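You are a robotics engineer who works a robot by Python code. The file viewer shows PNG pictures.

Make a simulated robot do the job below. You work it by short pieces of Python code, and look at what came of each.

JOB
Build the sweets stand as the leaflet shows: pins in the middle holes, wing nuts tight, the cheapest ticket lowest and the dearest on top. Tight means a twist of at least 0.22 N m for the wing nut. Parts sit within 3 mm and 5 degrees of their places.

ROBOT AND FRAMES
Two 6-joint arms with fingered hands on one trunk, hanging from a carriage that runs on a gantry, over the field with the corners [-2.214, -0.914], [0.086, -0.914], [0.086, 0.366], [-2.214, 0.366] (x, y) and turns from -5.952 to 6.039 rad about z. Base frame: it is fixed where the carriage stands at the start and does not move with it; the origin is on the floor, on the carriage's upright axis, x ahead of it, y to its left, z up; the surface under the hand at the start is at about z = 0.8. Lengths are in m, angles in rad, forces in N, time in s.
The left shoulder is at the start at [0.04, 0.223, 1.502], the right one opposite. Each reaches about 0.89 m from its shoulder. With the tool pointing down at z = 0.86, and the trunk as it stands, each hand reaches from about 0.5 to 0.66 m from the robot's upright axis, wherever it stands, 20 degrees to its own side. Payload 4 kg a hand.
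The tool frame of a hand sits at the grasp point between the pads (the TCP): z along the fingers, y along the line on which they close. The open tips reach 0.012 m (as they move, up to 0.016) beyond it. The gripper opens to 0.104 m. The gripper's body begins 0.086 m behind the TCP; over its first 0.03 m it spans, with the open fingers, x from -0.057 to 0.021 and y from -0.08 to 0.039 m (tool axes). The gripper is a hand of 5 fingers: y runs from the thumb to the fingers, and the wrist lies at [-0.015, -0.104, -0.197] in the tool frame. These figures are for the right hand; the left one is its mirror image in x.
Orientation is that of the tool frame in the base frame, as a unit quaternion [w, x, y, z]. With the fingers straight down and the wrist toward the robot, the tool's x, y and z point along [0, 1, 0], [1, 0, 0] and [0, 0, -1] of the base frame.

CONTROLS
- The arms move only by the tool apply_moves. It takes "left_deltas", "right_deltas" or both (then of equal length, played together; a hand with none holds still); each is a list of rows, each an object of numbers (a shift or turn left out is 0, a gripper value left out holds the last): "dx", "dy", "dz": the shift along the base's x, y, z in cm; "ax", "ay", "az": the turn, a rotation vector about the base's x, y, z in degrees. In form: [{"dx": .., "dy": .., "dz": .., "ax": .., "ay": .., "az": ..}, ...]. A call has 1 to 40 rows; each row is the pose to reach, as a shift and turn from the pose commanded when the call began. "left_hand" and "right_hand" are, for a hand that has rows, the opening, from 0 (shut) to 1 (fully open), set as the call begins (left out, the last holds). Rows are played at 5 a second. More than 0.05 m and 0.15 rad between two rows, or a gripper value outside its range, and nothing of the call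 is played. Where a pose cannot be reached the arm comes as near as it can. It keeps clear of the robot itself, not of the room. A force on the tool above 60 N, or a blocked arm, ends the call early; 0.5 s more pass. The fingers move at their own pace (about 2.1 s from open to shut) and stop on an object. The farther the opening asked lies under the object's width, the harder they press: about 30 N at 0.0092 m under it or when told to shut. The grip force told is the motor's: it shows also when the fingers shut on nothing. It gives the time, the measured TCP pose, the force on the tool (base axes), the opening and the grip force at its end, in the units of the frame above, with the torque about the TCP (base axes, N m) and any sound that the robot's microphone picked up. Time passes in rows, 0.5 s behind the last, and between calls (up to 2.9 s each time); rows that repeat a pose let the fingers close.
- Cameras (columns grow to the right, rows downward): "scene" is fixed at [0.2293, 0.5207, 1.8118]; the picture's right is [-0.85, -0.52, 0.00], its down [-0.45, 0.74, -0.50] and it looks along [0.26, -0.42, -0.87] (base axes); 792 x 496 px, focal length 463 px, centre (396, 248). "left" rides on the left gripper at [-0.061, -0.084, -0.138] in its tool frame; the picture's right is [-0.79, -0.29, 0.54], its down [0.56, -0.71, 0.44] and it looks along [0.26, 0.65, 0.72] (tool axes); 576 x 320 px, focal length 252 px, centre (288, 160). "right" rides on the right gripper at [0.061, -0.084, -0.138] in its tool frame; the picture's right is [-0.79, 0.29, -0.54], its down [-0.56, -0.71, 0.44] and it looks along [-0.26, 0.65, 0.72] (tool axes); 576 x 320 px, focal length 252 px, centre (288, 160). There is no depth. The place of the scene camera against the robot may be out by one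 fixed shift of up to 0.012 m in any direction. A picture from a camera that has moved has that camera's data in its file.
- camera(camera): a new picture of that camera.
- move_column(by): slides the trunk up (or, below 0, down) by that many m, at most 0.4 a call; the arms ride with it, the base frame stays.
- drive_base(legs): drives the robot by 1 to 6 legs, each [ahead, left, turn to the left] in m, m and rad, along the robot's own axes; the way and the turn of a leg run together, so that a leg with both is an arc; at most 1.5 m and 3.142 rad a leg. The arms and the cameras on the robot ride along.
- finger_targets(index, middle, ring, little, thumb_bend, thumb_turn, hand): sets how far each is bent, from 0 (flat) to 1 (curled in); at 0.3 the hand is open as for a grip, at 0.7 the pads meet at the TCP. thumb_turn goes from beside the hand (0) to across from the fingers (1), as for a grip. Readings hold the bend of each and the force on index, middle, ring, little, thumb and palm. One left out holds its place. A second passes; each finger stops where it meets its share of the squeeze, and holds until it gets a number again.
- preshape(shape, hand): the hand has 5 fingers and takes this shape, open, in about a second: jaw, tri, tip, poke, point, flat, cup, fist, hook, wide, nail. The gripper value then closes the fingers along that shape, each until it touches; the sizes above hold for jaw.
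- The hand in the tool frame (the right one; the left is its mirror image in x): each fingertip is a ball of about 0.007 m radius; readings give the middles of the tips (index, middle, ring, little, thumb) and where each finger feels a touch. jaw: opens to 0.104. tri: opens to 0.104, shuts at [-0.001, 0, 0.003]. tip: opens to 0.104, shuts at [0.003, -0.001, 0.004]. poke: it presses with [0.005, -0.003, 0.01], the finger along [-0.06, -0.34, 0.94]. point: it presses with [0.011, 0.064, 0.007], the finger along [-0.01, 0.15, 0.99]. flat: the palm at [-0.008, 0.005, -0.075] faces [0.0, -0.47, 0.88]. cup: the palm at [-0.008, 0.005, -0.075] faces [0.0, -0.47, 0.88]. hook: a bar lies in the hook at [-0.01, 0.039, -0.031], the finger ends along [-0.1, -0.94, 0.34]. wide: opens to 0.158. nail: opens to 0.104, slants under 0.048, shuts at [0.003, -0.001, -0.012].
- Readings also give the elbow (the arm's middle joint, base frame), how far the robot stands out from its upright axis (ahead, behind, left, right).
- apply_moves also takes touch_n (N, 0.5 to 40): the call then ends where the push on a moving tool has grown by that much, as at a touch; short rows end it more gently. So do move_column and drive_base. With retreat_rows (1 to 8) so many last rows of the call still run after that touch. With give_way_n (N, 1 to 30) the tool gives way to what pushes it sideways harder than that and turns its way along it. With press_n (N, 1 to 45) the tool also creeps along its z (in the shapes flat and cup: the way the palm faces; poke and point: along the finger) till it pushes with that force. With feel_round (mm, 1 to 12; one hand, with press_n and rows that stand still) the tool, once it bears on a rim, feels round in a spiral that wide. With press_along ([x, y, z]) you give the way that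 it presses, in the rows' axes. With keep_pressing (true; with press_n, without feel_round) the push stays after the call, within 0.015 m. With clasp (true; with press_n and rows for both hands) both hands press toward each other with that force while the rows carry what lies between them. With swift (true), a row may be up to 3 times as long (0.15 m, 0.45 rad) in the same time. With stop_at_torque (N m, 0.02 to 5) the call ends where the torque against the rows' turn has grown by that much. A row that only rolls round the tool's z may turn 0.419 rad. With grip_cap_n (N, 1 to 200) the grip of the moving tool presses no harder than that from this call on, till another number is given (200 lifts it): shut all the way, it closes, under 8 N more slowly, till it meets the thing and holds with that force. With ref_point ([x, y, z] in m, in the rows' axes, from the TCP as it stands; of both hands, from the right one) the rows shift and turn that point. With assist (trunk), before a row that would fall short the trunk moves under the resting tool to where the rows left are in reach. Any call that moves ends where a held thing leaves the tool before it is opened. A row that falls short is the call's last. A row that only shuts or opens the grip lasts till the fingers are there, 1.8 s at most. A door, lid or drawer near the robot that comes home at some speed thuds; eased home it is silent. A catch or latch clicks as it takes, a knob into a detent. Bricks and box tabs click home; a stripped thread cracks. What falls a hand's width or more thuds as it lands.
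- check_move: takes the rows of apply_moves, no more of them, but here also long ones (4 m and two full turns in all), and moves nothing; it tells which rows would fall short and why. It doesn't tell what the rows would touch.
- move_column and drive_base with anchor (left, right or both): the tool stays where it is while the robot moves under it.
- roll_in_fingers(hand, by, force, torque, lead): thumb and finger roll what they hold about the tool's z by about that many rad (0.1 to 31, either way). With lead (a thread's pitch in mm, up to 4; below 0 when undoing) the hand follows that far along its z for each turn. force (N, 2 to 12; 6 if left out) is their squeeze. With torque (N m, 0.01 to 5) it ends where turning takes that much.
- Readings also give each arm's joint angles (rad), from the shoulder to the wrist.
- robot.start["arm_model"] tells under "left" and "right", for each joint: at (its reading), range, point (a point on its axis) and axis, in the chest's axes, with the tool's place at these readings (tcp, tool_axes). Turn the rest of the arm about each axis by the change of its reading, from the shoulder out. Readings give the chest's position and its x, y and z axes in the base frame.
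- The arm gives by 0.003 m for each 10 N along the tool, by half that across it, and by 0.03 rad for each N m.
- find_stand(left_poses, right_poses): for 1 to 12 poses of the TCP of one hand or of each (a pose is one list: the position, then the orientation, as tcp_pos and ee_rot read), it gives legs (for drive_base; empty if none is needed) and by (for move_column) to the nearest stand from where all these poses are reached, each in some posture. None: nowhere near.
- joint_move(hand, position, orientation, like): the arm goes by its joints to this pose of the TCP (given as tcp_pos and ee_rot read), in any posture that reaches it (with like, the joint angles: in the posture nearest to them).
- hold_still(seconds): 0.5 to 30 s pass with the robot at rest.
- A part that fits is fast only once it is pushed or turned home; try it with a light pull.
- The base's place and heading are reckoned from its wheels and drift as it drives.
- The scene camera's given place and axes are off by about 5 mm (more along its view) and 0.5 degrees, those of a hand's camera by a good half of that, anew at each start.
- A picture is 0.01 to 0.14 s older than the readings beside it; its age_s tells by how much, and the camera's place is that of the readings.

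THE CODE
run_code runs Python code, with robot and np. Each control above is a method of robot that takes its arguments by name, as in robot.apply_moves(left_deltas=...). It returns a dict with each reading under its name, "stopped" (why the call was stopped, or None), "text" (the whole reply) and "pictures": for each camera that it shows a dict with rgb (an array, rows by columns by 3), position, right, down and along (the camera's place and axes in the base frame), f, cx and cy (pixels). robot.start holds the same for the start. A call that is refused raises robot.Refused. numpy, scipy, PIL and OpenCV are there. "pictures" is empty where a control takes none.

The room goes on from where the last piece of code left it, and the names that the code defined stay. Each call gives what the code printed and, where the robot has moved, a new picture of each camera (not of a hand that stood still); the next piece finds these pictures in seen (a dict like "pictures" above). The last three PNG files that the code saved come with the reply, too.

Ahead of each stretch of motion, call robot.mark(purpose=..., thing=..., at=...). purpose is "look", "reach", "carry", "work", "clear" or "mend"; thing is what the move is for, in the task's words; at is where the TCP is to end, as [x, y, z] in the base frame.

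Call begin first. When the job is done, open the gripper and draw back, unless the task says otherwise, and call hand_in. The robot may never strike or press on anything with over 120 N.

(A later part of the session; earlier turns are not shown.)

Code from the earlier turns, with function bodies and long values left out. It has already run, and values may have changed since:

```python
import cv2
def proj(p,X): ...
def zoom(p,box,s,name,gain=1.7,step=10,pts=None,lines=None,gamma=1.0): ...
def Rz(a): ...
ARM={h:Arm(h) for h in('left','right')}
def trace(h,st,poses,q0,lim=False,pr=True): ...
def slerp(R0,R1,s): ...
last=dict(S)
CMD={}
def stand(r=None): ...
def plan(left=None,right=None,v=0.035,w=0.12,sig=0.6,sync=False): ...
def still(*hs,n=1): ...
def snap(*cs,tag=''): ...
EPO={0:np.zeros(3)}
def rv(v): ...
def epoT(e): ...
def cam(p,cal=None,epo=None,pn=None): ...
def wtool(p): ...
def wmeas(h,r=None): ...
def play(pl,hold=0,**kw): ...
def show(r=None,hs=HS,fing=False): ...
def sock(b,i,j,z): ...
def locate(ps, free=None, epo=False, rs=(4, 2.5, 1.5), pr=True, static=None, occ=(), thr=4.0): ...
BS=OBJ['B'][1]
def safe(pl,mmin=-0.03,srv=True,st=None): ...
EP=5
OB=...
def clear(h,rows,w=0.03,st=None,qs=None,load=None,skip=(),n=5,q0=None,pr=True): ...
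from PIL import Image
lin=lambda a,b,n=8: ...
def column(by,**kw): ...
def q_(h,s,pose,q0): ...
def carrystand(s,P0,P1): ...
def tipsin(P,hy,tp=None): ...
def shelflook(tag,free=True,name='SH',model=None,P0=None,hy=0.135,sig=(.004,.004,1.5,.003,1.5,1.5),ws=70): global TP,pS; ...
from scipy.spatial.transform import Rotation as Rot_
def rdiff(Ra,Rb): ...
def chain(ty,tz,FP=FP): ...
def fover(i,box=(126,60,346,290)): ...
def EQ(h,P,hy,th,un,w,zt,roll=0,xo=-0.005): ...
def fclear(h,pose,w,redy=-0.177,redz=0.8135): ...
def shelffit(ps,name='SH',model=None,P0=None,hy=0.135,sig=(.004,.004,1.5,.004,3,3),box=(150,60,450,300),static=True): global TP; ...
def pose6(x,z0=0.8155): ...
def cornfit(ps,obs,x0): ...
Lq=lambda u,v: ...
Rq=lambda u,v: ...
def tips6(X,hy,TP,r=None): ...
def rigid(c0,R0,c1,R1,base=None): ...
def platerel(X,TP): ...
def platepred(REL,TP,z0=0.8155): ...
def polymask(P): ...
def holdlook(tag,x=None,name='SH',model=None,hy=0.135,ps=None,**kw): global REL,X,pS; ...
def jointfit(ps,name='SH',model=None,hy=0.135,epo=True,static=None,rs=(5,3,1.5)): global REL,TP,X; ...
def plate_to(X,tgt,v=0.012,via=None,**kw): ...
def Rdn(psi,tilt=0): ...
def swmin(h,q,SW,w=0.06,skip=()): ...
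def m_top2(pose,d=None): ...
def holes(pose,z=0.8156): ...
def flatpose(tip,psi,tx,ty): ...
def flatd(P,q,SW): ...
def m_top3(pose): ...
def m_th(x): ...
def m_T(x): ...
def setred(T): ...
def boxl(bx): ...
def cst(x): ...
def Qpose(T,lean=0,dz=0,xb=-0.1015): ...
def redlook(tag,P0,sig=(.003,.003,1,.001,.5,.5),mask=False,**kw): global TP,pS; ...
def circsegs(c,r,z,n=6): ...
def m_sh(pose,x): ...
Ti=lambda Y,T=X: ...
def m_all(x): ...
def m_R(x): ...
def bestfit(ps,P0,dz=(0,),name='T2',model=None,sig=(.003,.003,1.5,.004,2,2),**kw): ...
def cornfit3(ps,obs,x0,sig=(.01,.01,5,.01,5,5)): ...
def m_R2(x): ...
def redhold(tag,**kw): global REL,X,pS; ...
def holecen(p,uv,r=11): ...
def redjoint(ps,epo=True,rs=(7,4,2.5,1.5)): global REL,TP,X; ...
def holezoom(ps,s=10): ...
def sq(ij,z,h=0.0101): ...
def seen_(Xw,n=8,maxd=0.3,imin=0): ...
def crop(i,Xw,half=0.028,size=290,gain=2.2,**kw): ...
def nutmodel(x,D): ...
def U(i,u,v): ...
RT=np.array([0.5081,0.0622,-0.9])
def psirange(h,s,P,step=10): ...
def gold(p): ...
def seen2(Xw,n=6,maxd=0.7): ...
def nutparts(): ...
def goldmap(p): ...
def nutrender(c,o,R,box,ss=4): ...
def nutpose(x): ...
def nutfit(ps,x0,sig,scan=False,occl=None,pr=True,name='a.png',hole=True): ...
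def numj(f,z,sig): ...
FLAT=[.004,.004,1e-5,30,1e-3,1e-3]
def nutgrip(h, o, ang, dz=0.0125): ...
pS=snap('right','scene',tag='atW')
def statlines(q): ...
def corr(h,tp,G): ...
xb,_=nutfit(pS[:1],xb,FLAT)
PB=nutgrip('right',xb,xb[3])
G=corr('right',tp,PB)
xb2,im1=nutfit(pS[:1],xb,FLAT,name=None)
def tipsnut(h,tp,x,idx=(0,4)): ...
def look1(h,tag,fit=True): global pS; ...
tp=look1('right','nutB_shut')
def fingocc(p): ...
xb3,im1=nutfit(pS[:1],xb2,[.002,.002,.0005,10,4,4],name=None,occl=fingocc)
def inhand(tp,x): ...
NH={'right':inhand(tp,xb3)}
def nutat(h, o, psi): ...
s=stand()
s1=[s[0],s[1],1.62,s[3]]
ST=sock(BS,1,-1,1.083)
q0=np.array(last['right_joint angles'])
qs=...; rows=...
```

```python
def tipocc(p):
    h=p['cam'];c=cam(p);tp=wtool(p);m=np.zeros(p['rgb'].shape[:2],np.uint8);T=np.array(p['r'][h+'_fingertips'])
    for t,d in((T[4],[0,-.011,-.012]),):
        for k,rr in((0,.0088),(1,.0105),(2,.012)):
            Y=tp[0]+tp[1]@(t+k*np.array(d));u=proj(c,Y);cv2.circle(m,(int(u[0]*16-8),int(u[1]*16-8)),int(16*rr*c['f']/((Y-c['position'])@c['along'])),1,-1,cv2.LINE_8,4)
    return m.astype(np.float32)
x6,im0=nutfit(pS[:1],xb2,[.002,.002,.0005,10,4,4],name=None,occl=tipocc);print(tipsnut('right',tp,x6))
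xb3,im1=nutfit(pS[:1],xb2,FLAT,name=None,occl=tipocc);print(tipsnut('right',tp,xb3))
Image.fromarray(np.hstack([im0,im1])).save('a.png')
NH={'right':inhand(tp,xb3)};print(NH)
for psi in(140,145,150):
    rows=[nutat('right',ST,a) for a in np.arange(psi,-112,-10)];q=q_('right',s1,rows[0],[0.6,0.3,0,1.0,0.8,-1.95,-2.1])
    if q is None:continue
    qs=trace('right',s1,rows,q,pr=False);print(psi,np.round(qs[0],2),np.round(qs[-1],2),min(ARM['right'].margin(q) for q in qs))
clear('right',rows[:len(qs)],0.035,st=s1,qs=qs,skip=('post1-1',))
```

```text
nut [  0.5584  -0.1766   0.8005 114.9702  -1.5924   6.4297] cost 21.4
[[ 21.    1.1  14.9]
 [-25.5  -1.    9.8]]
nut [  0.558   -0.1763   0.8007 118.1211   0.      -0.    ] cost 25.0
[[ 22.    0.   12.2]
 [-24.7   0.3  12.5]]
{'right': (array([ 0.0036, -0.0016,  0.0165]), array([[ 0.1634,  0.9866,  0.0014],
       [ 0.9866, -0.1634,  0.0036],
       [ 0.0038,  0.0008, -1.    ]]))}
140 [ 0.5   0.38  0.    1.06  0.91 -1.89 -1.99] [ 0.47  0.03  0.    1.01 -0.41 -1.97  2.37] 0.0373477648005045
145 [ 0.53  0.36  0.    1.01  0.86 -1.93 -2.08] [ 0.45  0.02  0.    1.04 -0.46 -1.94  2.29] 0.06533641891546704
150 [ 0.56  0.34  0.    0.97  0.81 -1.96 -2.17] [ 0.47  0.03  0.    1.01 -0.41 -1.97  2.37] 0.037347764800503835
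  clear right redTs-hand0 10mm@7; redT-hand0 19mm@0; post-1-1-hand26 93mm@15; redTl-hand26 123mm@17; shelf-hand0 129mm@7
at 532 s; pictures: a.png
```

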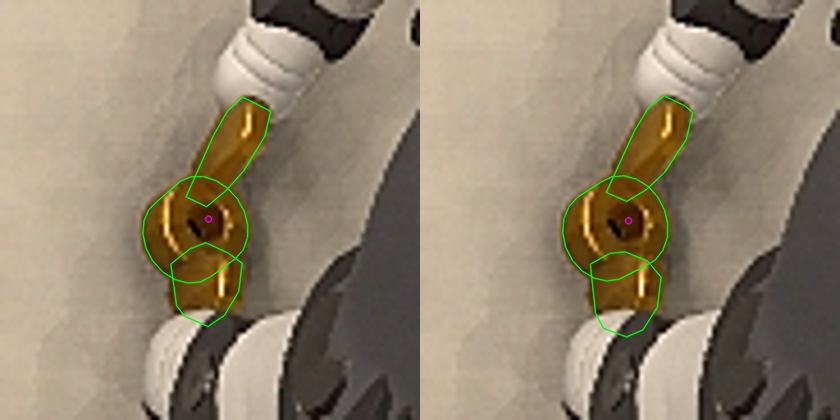

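```python
NH['right']=(np.array([0.0034,-0.0021,0.0165]),NH['right'][1])
robot.mark(purpose='carry',thing='wing nut',at=list(nutat('right',ST,145)[0]))
column(1.62-stand()[2])
CMD['right']=(CMD['right'][0],CMD['right'][1])
H=nutat('right',ST+[0,0,0.008],145);p0,R0=CMD['right']
pl=plan(right=[(np.array([p0[0]+0.003,p0[1]+0.005,1.085]),slerp(R0,H[1],0.4)),(np.array([p0[0]+0.012,p0[1]+0.05,1.128]),slerp(R0,H[1],0.75)),(H[0]+[0,-0.006,0.012],H[1]),(*H,0.008)],v=0.025);safe(pl);clear('right',pl['right'],0.035)
r=play(pl);show(hs=['right'],fing=True)
tp=look1('right','nutB_over')
o=tp[0]+tp[1]@NH['right'][0];Rn=tp[1]@NH['right'][1];e=Rot_.from_matrix(Rn).as_euler('ZYX',degrees=True)
xn,im1=nutfit(pS[:1],[*o,e[0],e[2],e[1]],[.001,.001,.0004,5,1,1],name=None,occl=tipocc);print(inhand(tp,xn)[0],np.round((xn[:3]-ST)*1000,1))
Image.fromarray(np.hstack([im1,zoom(cam(pS[0]),(220,160,325,265),4,None,step=0,gain=2.2,pts=[ST,ST-[0,0,0.013]]),zoom(cam(pS[0]),(0,0,576,320),420/320,None,step=0,gain=2,lines=statlines(pS[0]))[:420]])).save('a.png')
```

```text
t 535.1 stopped: None | stand [-0.012  0.023  1.619  0.535]
  left [0.4299 0.6001 1.2885] [-13.9  48.  111.1] err [ 0.2 -0.4 -0.6] [-0.3  0.1 -0.2] F [-0.3, 0.1, 0.2] T [0.01, 0.03, 0.02] w 0.0657 g 0.0 q [ 0.88  0.13  0.    1.05  0.3  -1.77  1.56]
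  right [ 0.5606 -0.1748  1.0161] [ -0.   -0.1 108.8] err [ 0.2  0.1 -0.4] [-0.1 -0.1  0.1] F [-0.1, 0.0, 0.1] T [0.0, -0.03, 0.0] w 0.0318 g 8.3 q [ 0.23  0.59  0.    1.    1.25 -1.44 -1.81]
   stops so far: 1, the hardest at 65 N
  right 12 rows m 0.03 |q6| 1.45 dq 0.09 end [ 0.52  0.36  0.    1.06  0.88 -1.95 -2.04]
  clear right post1-1-hand24 16mm@11; redT-hand0 27mm@11; redTs-hand0 31mm@11; pinFR-hand0 91mm@0; post-1-1-hand1 97mm@11
t 537.6 stopped: None | stand [-0.012  0.023  1.619  0.535]
  right [ 0.5774 -0.0585  1.1067] [  0.1  -0.1 145.3] err [ 1.1  0.7 -0.8] [-0.1 -0.1  0.3] F [0.1, 0.1, 0.3] T [0.0, -0.02, 0.02] w 0.0294 g 8.4 q [ 0.52  0.36  0.    1.06  0.87 -1.96 -2.05]
    ff [6.8, 0.0, 0.1, 0.0, 6.8, 0.2] tips [[0.0066, 0.0209, 0.0048], [-0.0106, -0.0028, -0.0587], [-0.0268, -0.0043, -0.0655], [-0.0435, -0.0075, -0.0706], [-0.0001, -0.0251, 0.0028]]
   stops so far: 1, the hardest at 65 N
nut [  0.5765  -0.06     1.0894 153.4878  -2.5726   2.5614] cost 58.9
[ 0.0022 -0.001   0.0169] [0.6 3.2 6.4]
at 538 s; pictures: scene, right, left, a.png
```

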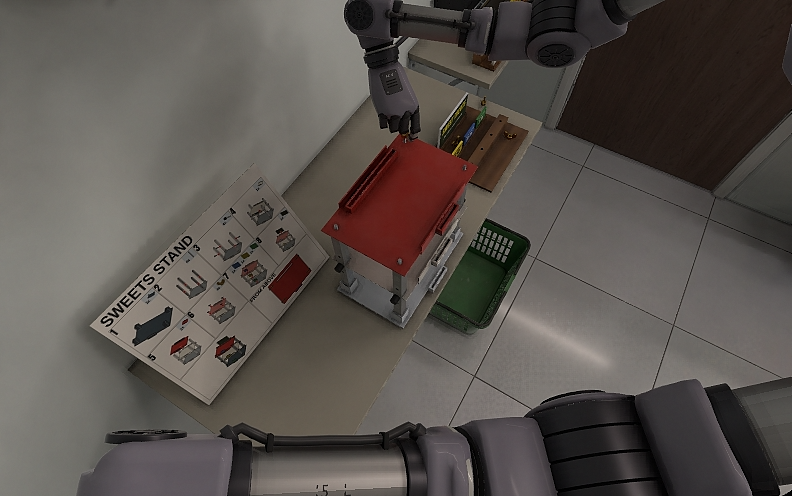

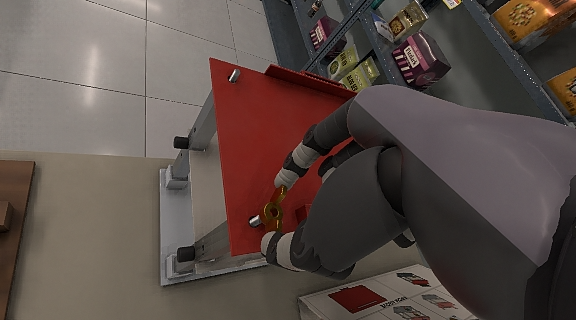

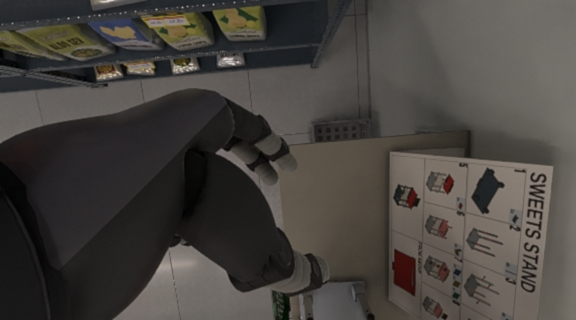

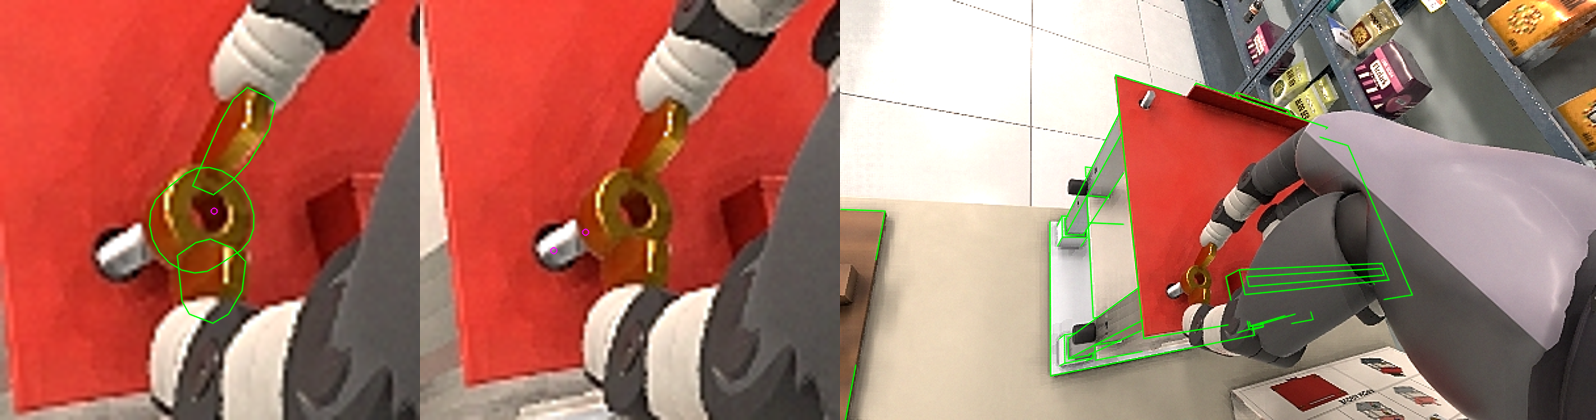

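```python
def studlines(S,z0=1.070,z1=1.083,r=0.003,c=None):
    d=S-c['position'];n=np.cross(d,[0,0,1.]);n/=np.linalg.norm(n);L=[(np.r_[S[:2],z0]+k*r*n,np.r_[S[:2],z1]+k*r*n) for k in(1,-1)]
    return L+[(np.array(a),np.array(b)) for z in(z0,z1) for a,b in circsegs(S[:2],r,z,14)]
def nutoutline(c,o,R):
    L=[]
    for z,r in((0,.0071),(.008,.0071),(.008,.003)):
        P=[o+R@[r*np.cos(a),r*np.sin(a),z] for a in np.linspace(0,2*np.pi,21)];L+=list(zip(P[:-1],P[1:]))
    return L
def studview(h,tp,S,name='a.png',held=True):
    c=cam(pS[0]);u=proj(c,S);b=(int(u[0])-30,int(u[1])-30,int(u[0])+30,int(u[1])+30);L=studlines(S,c=c)+[(np.array(a),np.array(b_)) for a,b_ in circsegs(S[:2],0.0045,1.070,16)]
    if held:L+=nutoutline(c,tp[0]+tp[1]@NH[h][0],tp[1]@NH[h][1])
    Image.fromarray(np.hstack([zoom(c,b,13,None,step=0,gain=2.0),zoom(c,b,13,None,step=0,gain=2.0,lines=L)])).save(name);return b
print(np.round((tp[0]+tp[1]@NH['right'][0]-ST)*1000,1));print(studview('right',tp,ST))
```

```text
[0.7 1.6 6.8]
(231, 188, 291, 248)
at 538 s; pictures: a.png
```

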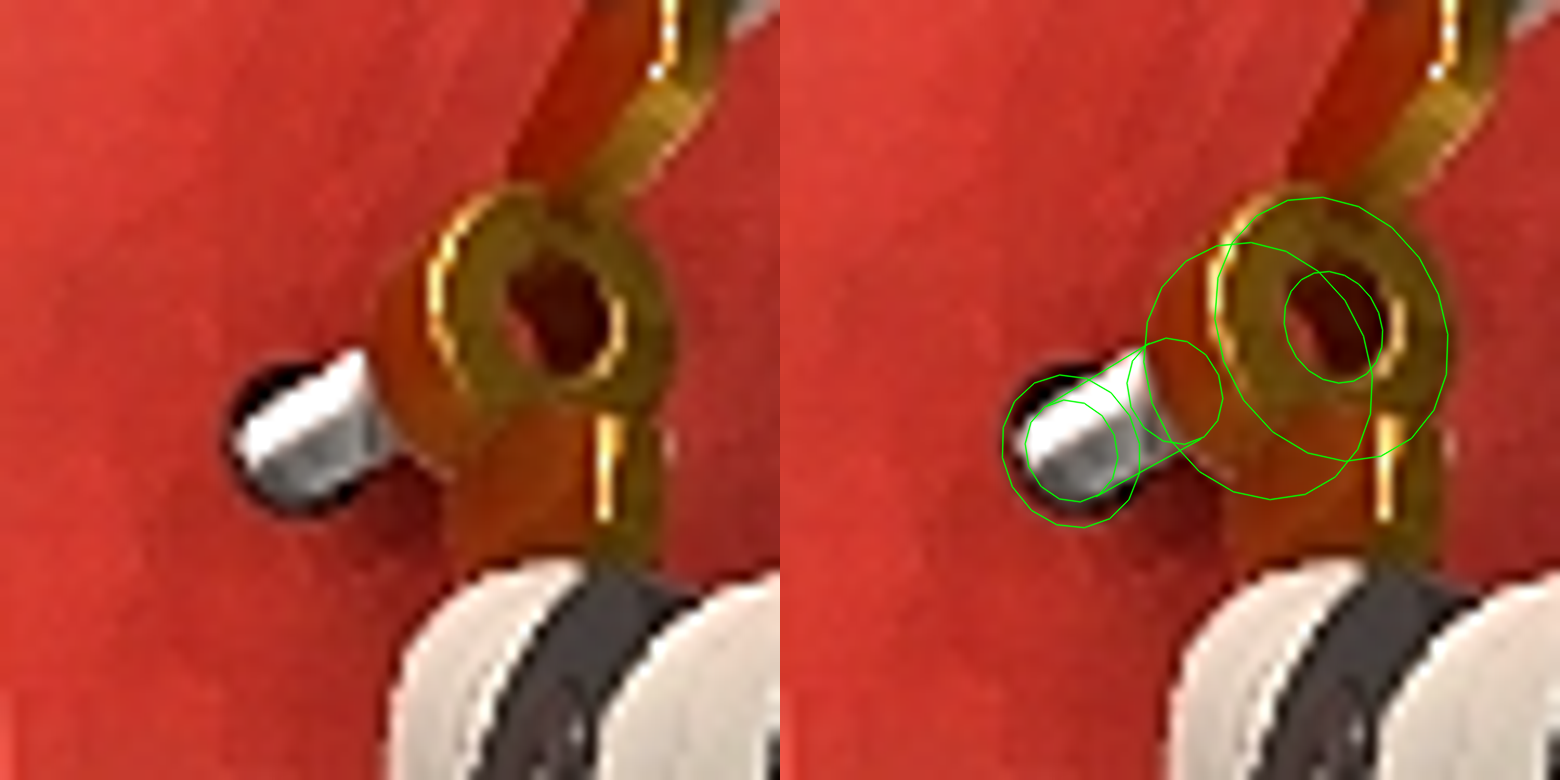

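```python
NH['right']=(np.array([0.0035,-0.0017,0.0165]),NH['right'][1])
def footerr(h,tp,S):return tp[0]+tp[1]@NH[h][0]-S
e=footerr('right',tp,ST);p0,R0=CMD['right']
r=play(plan(right=[(p0-e+[0,0,0.0012],R0)],v=0.003),touch_n=2);show(hs=['right'])
tp=look1('right','nutB_over2');print(np.round(footerr('right',tp,ST)*1000,1));studview('right',tp,ST)
```

```text
t 538.9 stopped: None | stand [-0.012  0.023  1.619  0.535]
  right [ 0.575  -0.0618  1.101 ] [  0.1  -0.1 145.2] err [-0.9 -0.9 -0.9] [-0.1 -0.1  0.2] F [-0.3, -0.6, 1.1] T [0.0, -0.03, 0.02] w 0.0294 g 8.3 q [ 0.52  0.36  0.    1.05  0.87 -1.94 -2.06]
   stops so far: 1, the hardest at 65 N
[-0.1 -1.4  0.9]
at 539 s; pictures: scene, right, a.png
```

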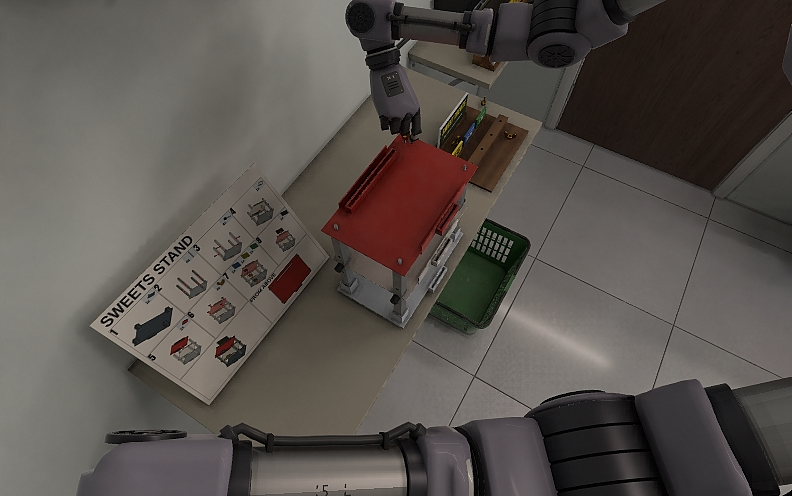

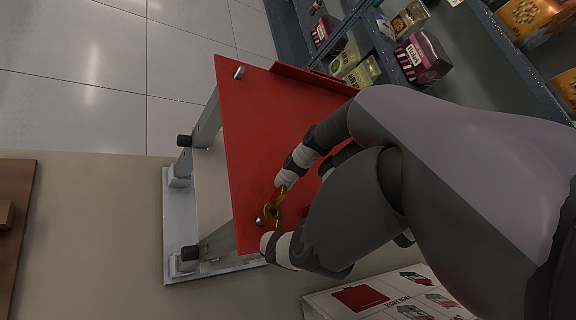

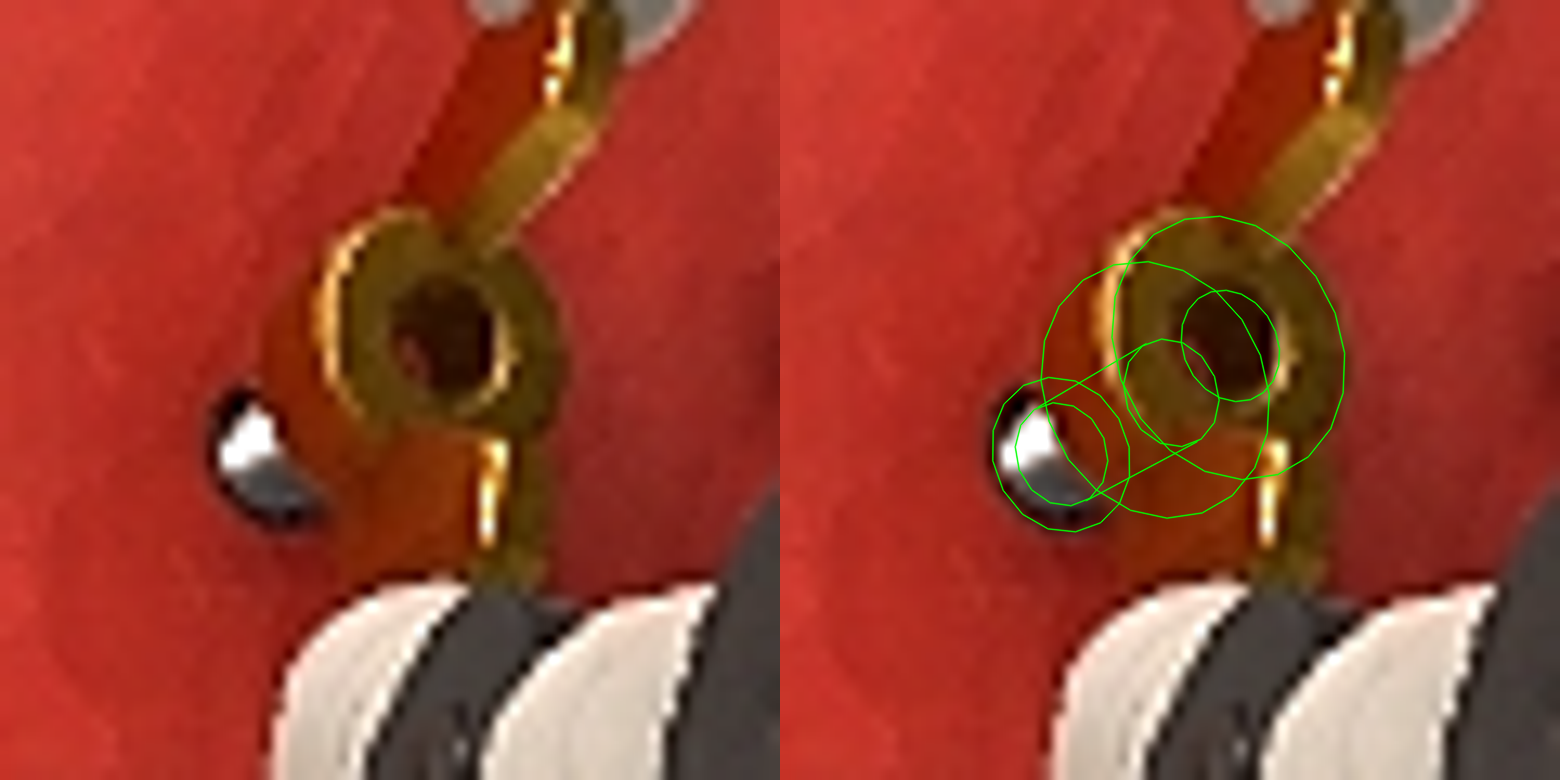

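```python
p0,R0=CMD['right'];E=(p0+[0,0.0005,-0.0005],R0)
robot.mark(purpose='work',thing='wing nut',at=list(E[0]))
r=play({'right':[E]*7},press_n=2.5);show(hs=['right'],fing=True)
tp=look1('right','nutB_on');print(np.round(footerr('right',tp,ST)*1000,1));studview('right',tp,ST)
```

```text
t 540.7 stopped: None | stand [-0.012  0.023  1.619  0.535]
  right [ 0.5763 -0.0622  1.0954] [  0.1  -0.1 145.2] err [0. 0. 0.] [0. 0. 0.] F [0.1, 0.5, 0.3] T [0.02, -0.02, -0.01] w 0.0294 g 7.6 q [ 0.52  0.35  0.    1.02  0.86 -1.93 -2.08]
    ff [7.5, 0.0, 0.1, 0.0, 7.3, 0.1] tips [[0.0071, 0.0206, 0.0048], [-0.0106, -0.0028, -0.0587], [-0.0268, -0.0043, -0.0655], [-0.0435, -0.0075, -0.0706], [0.0001, -0.0249, 0.0031]]
   stops so far: 1, the hardest at 65 N
[-0.1 -1.4 -4.4]
at 541 s; pictures: scene, right, a.png
```

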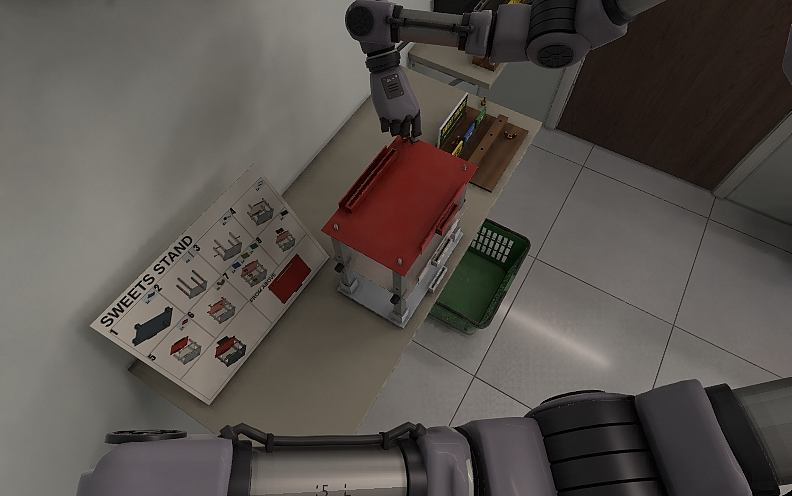

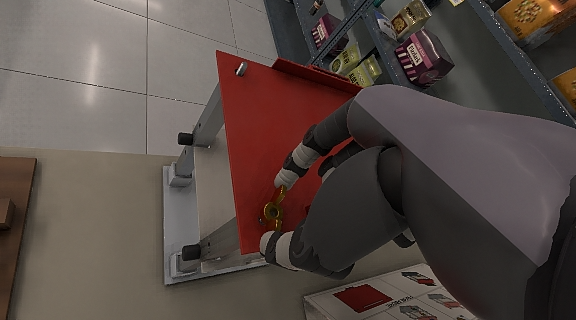

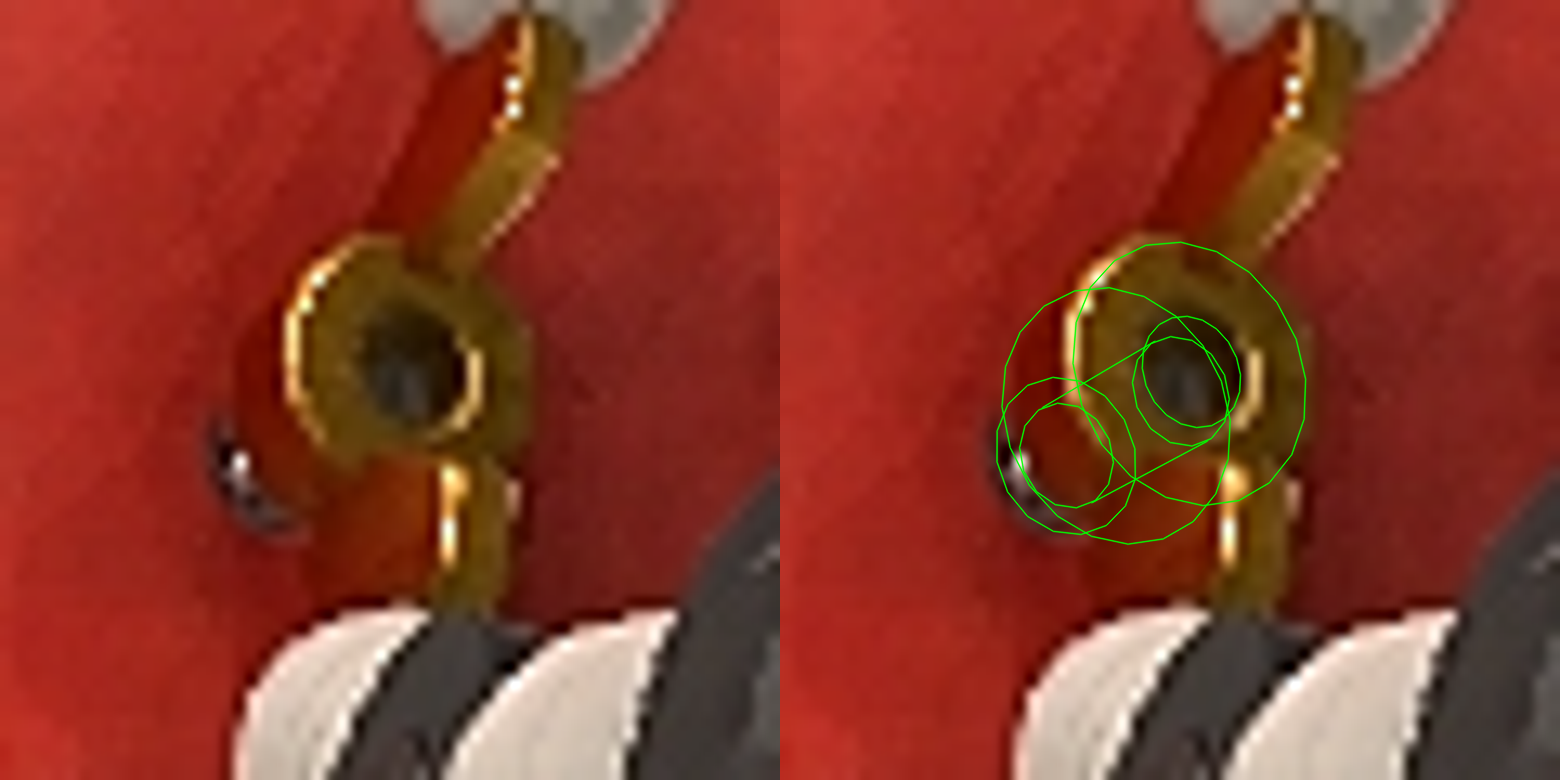

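```python
r=play(still('right',n=6),press_n=2.5);show(hs=['right'],fing=True)
tp=look1('right','nutB_on2');print(np.round(footerr('right',tp,ST)*1000,1));studview('right',tp,ST)
```

```text
t 542.3 stopped: None | stand [-0.012  0.023  1.619  0.535]
  right [ 0.5765 -0.0618  1.0923] [  0.1  -0.1 145.2] err [0. 0. 0.] [0. 0. 0.] F [-0.4, 0.3, 3.3] T [-0.03, 0.04, -0.01] w 0.0293 g 8.1 q [ 0.53  0.35  0.    1.    0.85 -1.92 -2.1 ]
    ff [7.8, 0.0, 0.0, 0.1, 7.5, 0.0] tips [[0.0071, 0.0206, 0.0048], [-0.0106, -0.0028, -0.0587], [-0.0268, -0.0043, -0.0655], [-0.0435, -0.0075, -0.0706], [0.0001, -0.0249, 0.0031]]
   stops so far: 1, the hardest at 65 N
[ 0.8 -1.  -8.7]
at 542 s; pictures: scene, right, a.png
```

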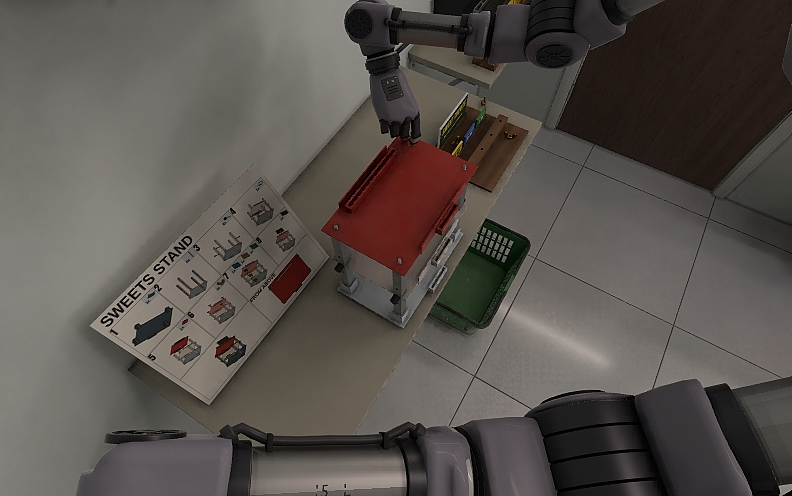

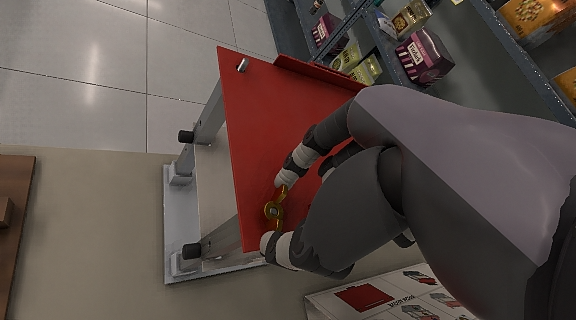

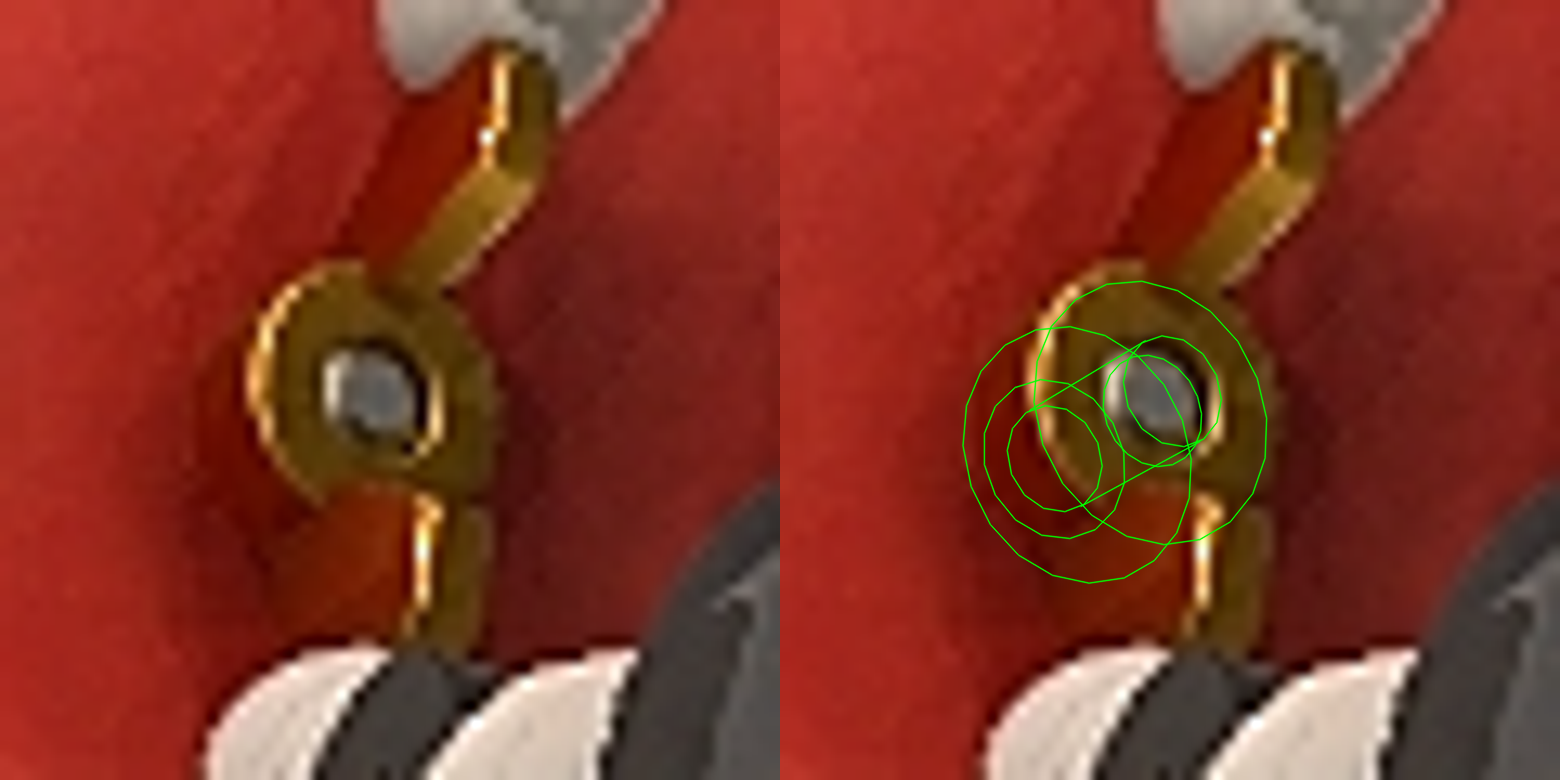

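```python
OB['redTs']=(np.r_[RT[:2],1.0775]+Rz(RT[2])@[0.0703,0,0],[0.008,0.084,0.0075],Rz(RT[2]));OB['redTb']=(np.r_[RT[:2],1.0705]+Rz(RT[2])@[0.091,0,0],[0.0015,0.085,0.0155],Rz(RT[2]))
OB['redTl']=(np.r_[RT[:2],1.0705]+Rz(RT[2])@[-0.091,0,0],[0.0015,0.085,0.0155],Rz(RT[2]));OB['redTh']=(np.r_[RT[:2],1.072]+Rz(RT[2])@[-0.0995,0,0],[0.007,0.0345,0.008],Rz(RT[2]))
def turnrows(h,axis,deg,step=8.2,dz=0.0,base=None):
    p0,R0=base or CMD[h];n=int(np.ceil(abs(deg)/step));u=np.linspace(0,1,n+1)[1:];ax=np.r_[axis[:2],0]
    return [(ax+Rz(deg*t)@(p0-ax)+[0,0,dz*t],Rz(deg*t)@R0) for t in u]
def heading(R):return np.degrees(np.arctan2(R[1,1],R[0,1]))
p0,R0=CMD['right'];axis=p0+R0@NH['right'][0]
rows=turnrows('right',axis,-250);safe({'right':rows});clear('right',rows,0.033,skip=('post1-1',))
r=play({'right':rows},press_n=2.5,stop_at_torque=0.12);show(hs=['right'],fing=True);print(heading(wmeas('right')[1]))
tp=look1('right','nutB_t1');print(np.round(footerr('right',tp,ST)*1000,1));studview('right',tp,ST)
```

```text
right 31 rows m 0.08 |q6| 1.00 dq 0.17 end [ 0.44  0.02  0.    1.03 -0.45 -1.92  2.29]
right hand would fall short: row 23, 24, 25, 26, 27, 28, 29, 30, 31 (row 23: joint 5 at its end (1 is at the shoulder); short by 0.002 m and 2.601 rad; another posture of the arm reaches the last pose; with assist the robot looks for a place from which the rows are in reach)
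right fingertips at the last pose, as now bent (base frame): [[0.571, -0.087, 1.086], [0.56, -0.06, 1.15], [0.544, -0.055, 1
Traceback (most recent call last):
  File "code276", line 9, in <module>
    rows=turnrows('right',axis,-250);safe({'right':rows});clear('right',rows,0.033,skip=('post1-1',))
                                     ~~~~^^^^^^^^^^^^^^^^
  File "code56", line 12, in safe
    if not ok:raise RuntimeError('path not safe')
              ^^^^^^^^^^^^^^^^^^^^^^^^^^^^^^^^^^^
RuntimeError: path not safe
at 542 s; pictures: scene
```

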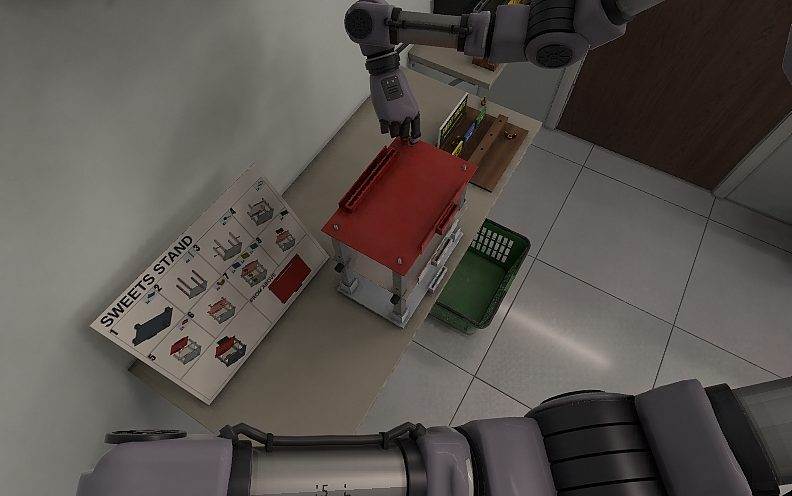

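```python
def deltas(h,rows):
    p0,R0=CMD[h];out=[];pv=np.zeros(3)
    for r in rows:
        d=(r[0]-p0)*100;v=Rot_.from_matrix(r[1]@R0.T).as_rotvec(degrees=True);a=np.linalg.norm(v)
        if a>1e-6:v=min((v,v*(a-360)/a),key=lambda u:np.linalg.norm(u-pv))
        pv=v;out.append({k:round(float(x),4) for k,x in zip(('dx','dy','dz','ax','ay','az'),[*d,*v])})
    return out
safe({'right':rows});clear('right',rows,0.033,skip=('post1-1',))
r=play({'right':rows},press_n=2.5,stop_at_torque=0.12);show(hs=['right'],fing=True);print(heading(wmeas('right')[1]))
tp=look1('right','nutB_t1');print(np.round(footerr('right',tp,ST)*1000,1));studview('right',tp,ST)
```

```text
  right 31 rows m 0.08 |q6| 1.00 dq 0.17 end [ 0.44  0.02  0.    1.03 -0.45 -1.92  2.29]
  clear right redTs-hand0 11mm@7; redT-hand0 11mm@8; redTb-hand1 12mm@10; post-1-1-hand20 90mm@30; redTl-hand27 120mm@19
t 549.2 stopped: None | stand [-0.012  0.022  1.619  0.535]
  right [ 0.572  -0.068   1.0879] [   0.3   -0.4 -105. ] err [0. 0. 0.] [0. 0. 0.] F [-1.4, -5.0, 1.1] T [-0.03, -0.02, 0.01] w 0.0005 g 7.9 q [ 0.44  0.02  0.    1.03 -0.46 -1.92  2.3 ]
    ff [11.5, 0.0, 0.1, 0.0, 10.4, 0.0] tips [[0.0062, 0.0022, 0.0033], [-0.0106, -0.0028, -0.0587], [-0.0268, -0.0043, -0.0655], [-0.0435, -0.0075, -0.0706], [-0.0057, -0.0042, -0.0004]]
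   stops so far: 1, the hardest at 65 N
-104.98155105166838
[ -0.4  -4.7 -11.6]
at 549 s; pictures: scene, right, a.png
```

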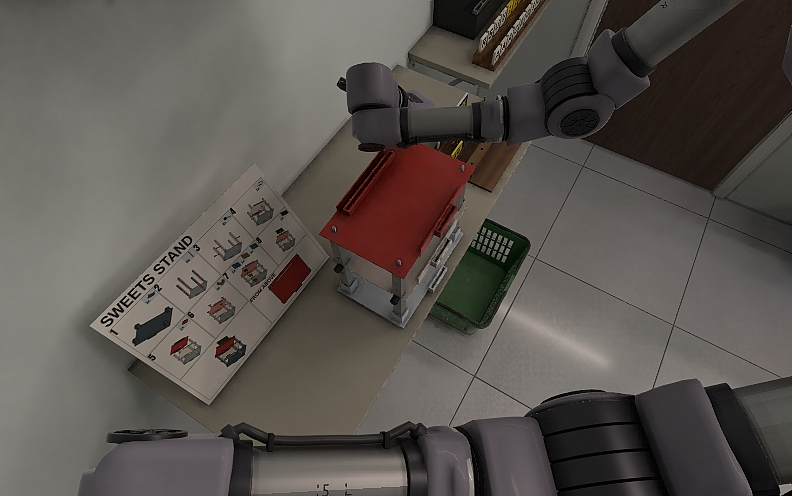

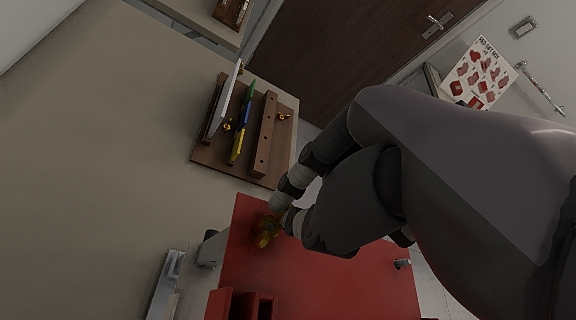

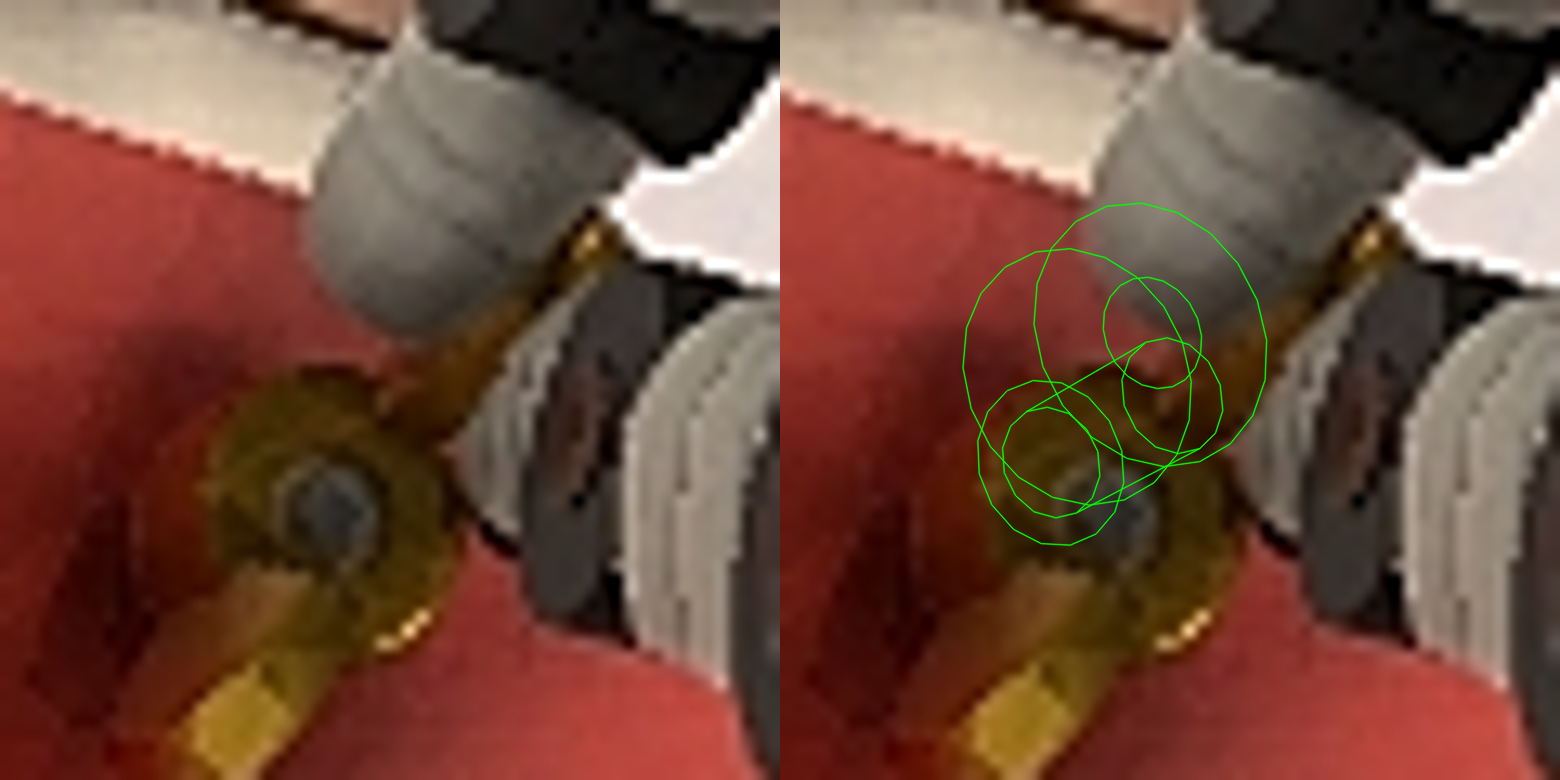

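```python
import inspect
def deltas(h,rows):
    p0,R0=CMD[h];out=[];pv=np.zeros(3);Re=epoT(EPO.get(EP,np.zeros(3)))[0].T
    for r in rows:
        d=Re@(r[0]-p0)*100;v=Re@Rot_.from_matrix(r[1]@R0.T).as_rotvec(degrees=True);a=np.linalg.norm(v)
        if a>1e-6:v=min((v,v*(a-360)/a),key=lambda u:np.linalg.norm(u-pv))
        pv=v;out.append({k:round(float(x),4) for k,x in zip(('dx','dy','dz','ax','ay','az'),[*d,*v])})
    return out
h='right'
show(hs=(h,),fing=True)
print(last['text'])
pS=snap(h,'scene',tag='nutB_slip')
Image.fromarray(cam(pS[0])['rgb']).resize((1152,640),Image.LANCZOS).save('a.png')
Image.fromarray(cam(pS[1])['rgb']).resize((1188,744),Image.LANCZOS).save('b.png')
print(ST,NH[h])
```

```text
t 549.2 stopped: None | stand [-0.012  0.022  1.619  0.535]
  right [ 0.572  -0.068   1.0879] [   0.3   -0.4 -105. ] err [0. 0. 0.] [0. 0. 0.] F [-1.4, -5.0, 1.1] T [-0.03, -0.02, 0.01] w 0.0005 g 7.9 q [ 0.44  0.02  0.    1.03 -0.46 -1.92  2.3 ]
    ff [11.5, 0.0, 0.1, 0.0, 10.4, 0.0] tips [[0.0062, 0.0022, 0.0033], [-0.0106, -0.0028, -0.0587], [-0.0268, -0.0043, -0.0655], [-0.0435, -0.0075, -0.0706], [-0.0057, -0.0042, -0.0004]]
   stops so far: 1, the hardest at 65 N
t: 549.2
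left_tcp_pos: [0.4245, 0.5993, 1.2883]
left_ee_rot: [0.183, -0.216, 0.882, -0.375]
left_force: [0.1, -1.2, -0.1]
left_wrist_torque: [-0.03, -0.02, -0.01]
left_width: 0.0657
left_grip_force: 0.0
left_shape: tri
left_bend: [0.45, 0.45, 0.95, 0.96, 0.45, 1.0]
left_finger forces: [0.0, 0.1, 0.0, 0.0, 0.0, 0.0]
left_fingertips: [[-0.0091, 0.0399, 0.0041], [0.0101, 0.0395, 0.004], [0.026, -0.0065, -0.0553], [0.0427, -0.0104, -0.0622], [0.0001, -0.0397, 0.003]]
left_joint angles: [0.88, 0.131, 0.0, 1.049, 0.305, -1.773, 1.564]
left_elbow: [0.1288, 0.4183, 1.4247]
right_tcp_pos: [0.5697, -0.0679, 1.0879]
right_ee_rot: [0.004, 0.992, -0.128, 0.002]
right_force: [-1.4, -5.0, 1.1]
right_wrist_torque: [-0.03, -0.02, 0.01]
right_width: 0.0005
right_grip_force: 7.9
right_shape: tip
right_bend: [0.71, 1.0, 1.0, 1.0, 0.68, 1.0]
right_finger forces: [11.5, 0.0, 0.1, 0.0, 10.4, 0.0]
right_fingertips: [[0.0062, 0.0022, 0.0033], [-0.0106, -0.0028, -0.0587], [-0.0268, -0.0043, -0.0655], [-0.0435, -0.0075, -0.0706], [-0.0057, -0.0042, -0.0004]]
right_touch: [[0.0021, 0.001, 0.0024], -, -, -, [-0.001, -0.0042, -0.0016]]
right_joint angles: [0.435, 0.019, 0.0, 1.028, -0.461, -1.915, 2.295]
right_elbow: [0.2873, -0.0659, 1.3217]
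right joints allow a turn about the tool's z of: [0.349, -4.712]
trunk travel left (down, up): [-0.793, 0.007]
robot x, y, heading: [-0.0122, 0.0234, 0.535]
stands out: [0.719, 0.094, 0.394, 0.416]
chest position: [-0.0121, 0.0222, 1.6187]
chest axes: [[0.8602, 0.51, -0.0004], [-0.51, 0.8602, -0.0005], [0.0001, 0.0006, 1.0]]
stops so far: 1, the hardest at 65 N
[ 0.576  -0.0632  1.083 ] (array([ 0.0035, -0.0017,  0.0165]), array([[ 0.1634,  0.9866,  0.0014],
       [ 0.9866, -0.1634,  0.0036],
       [ 0.0038,  0.0008, -1.    ]]))
at 549 s; pictures: a.png, b.png
```

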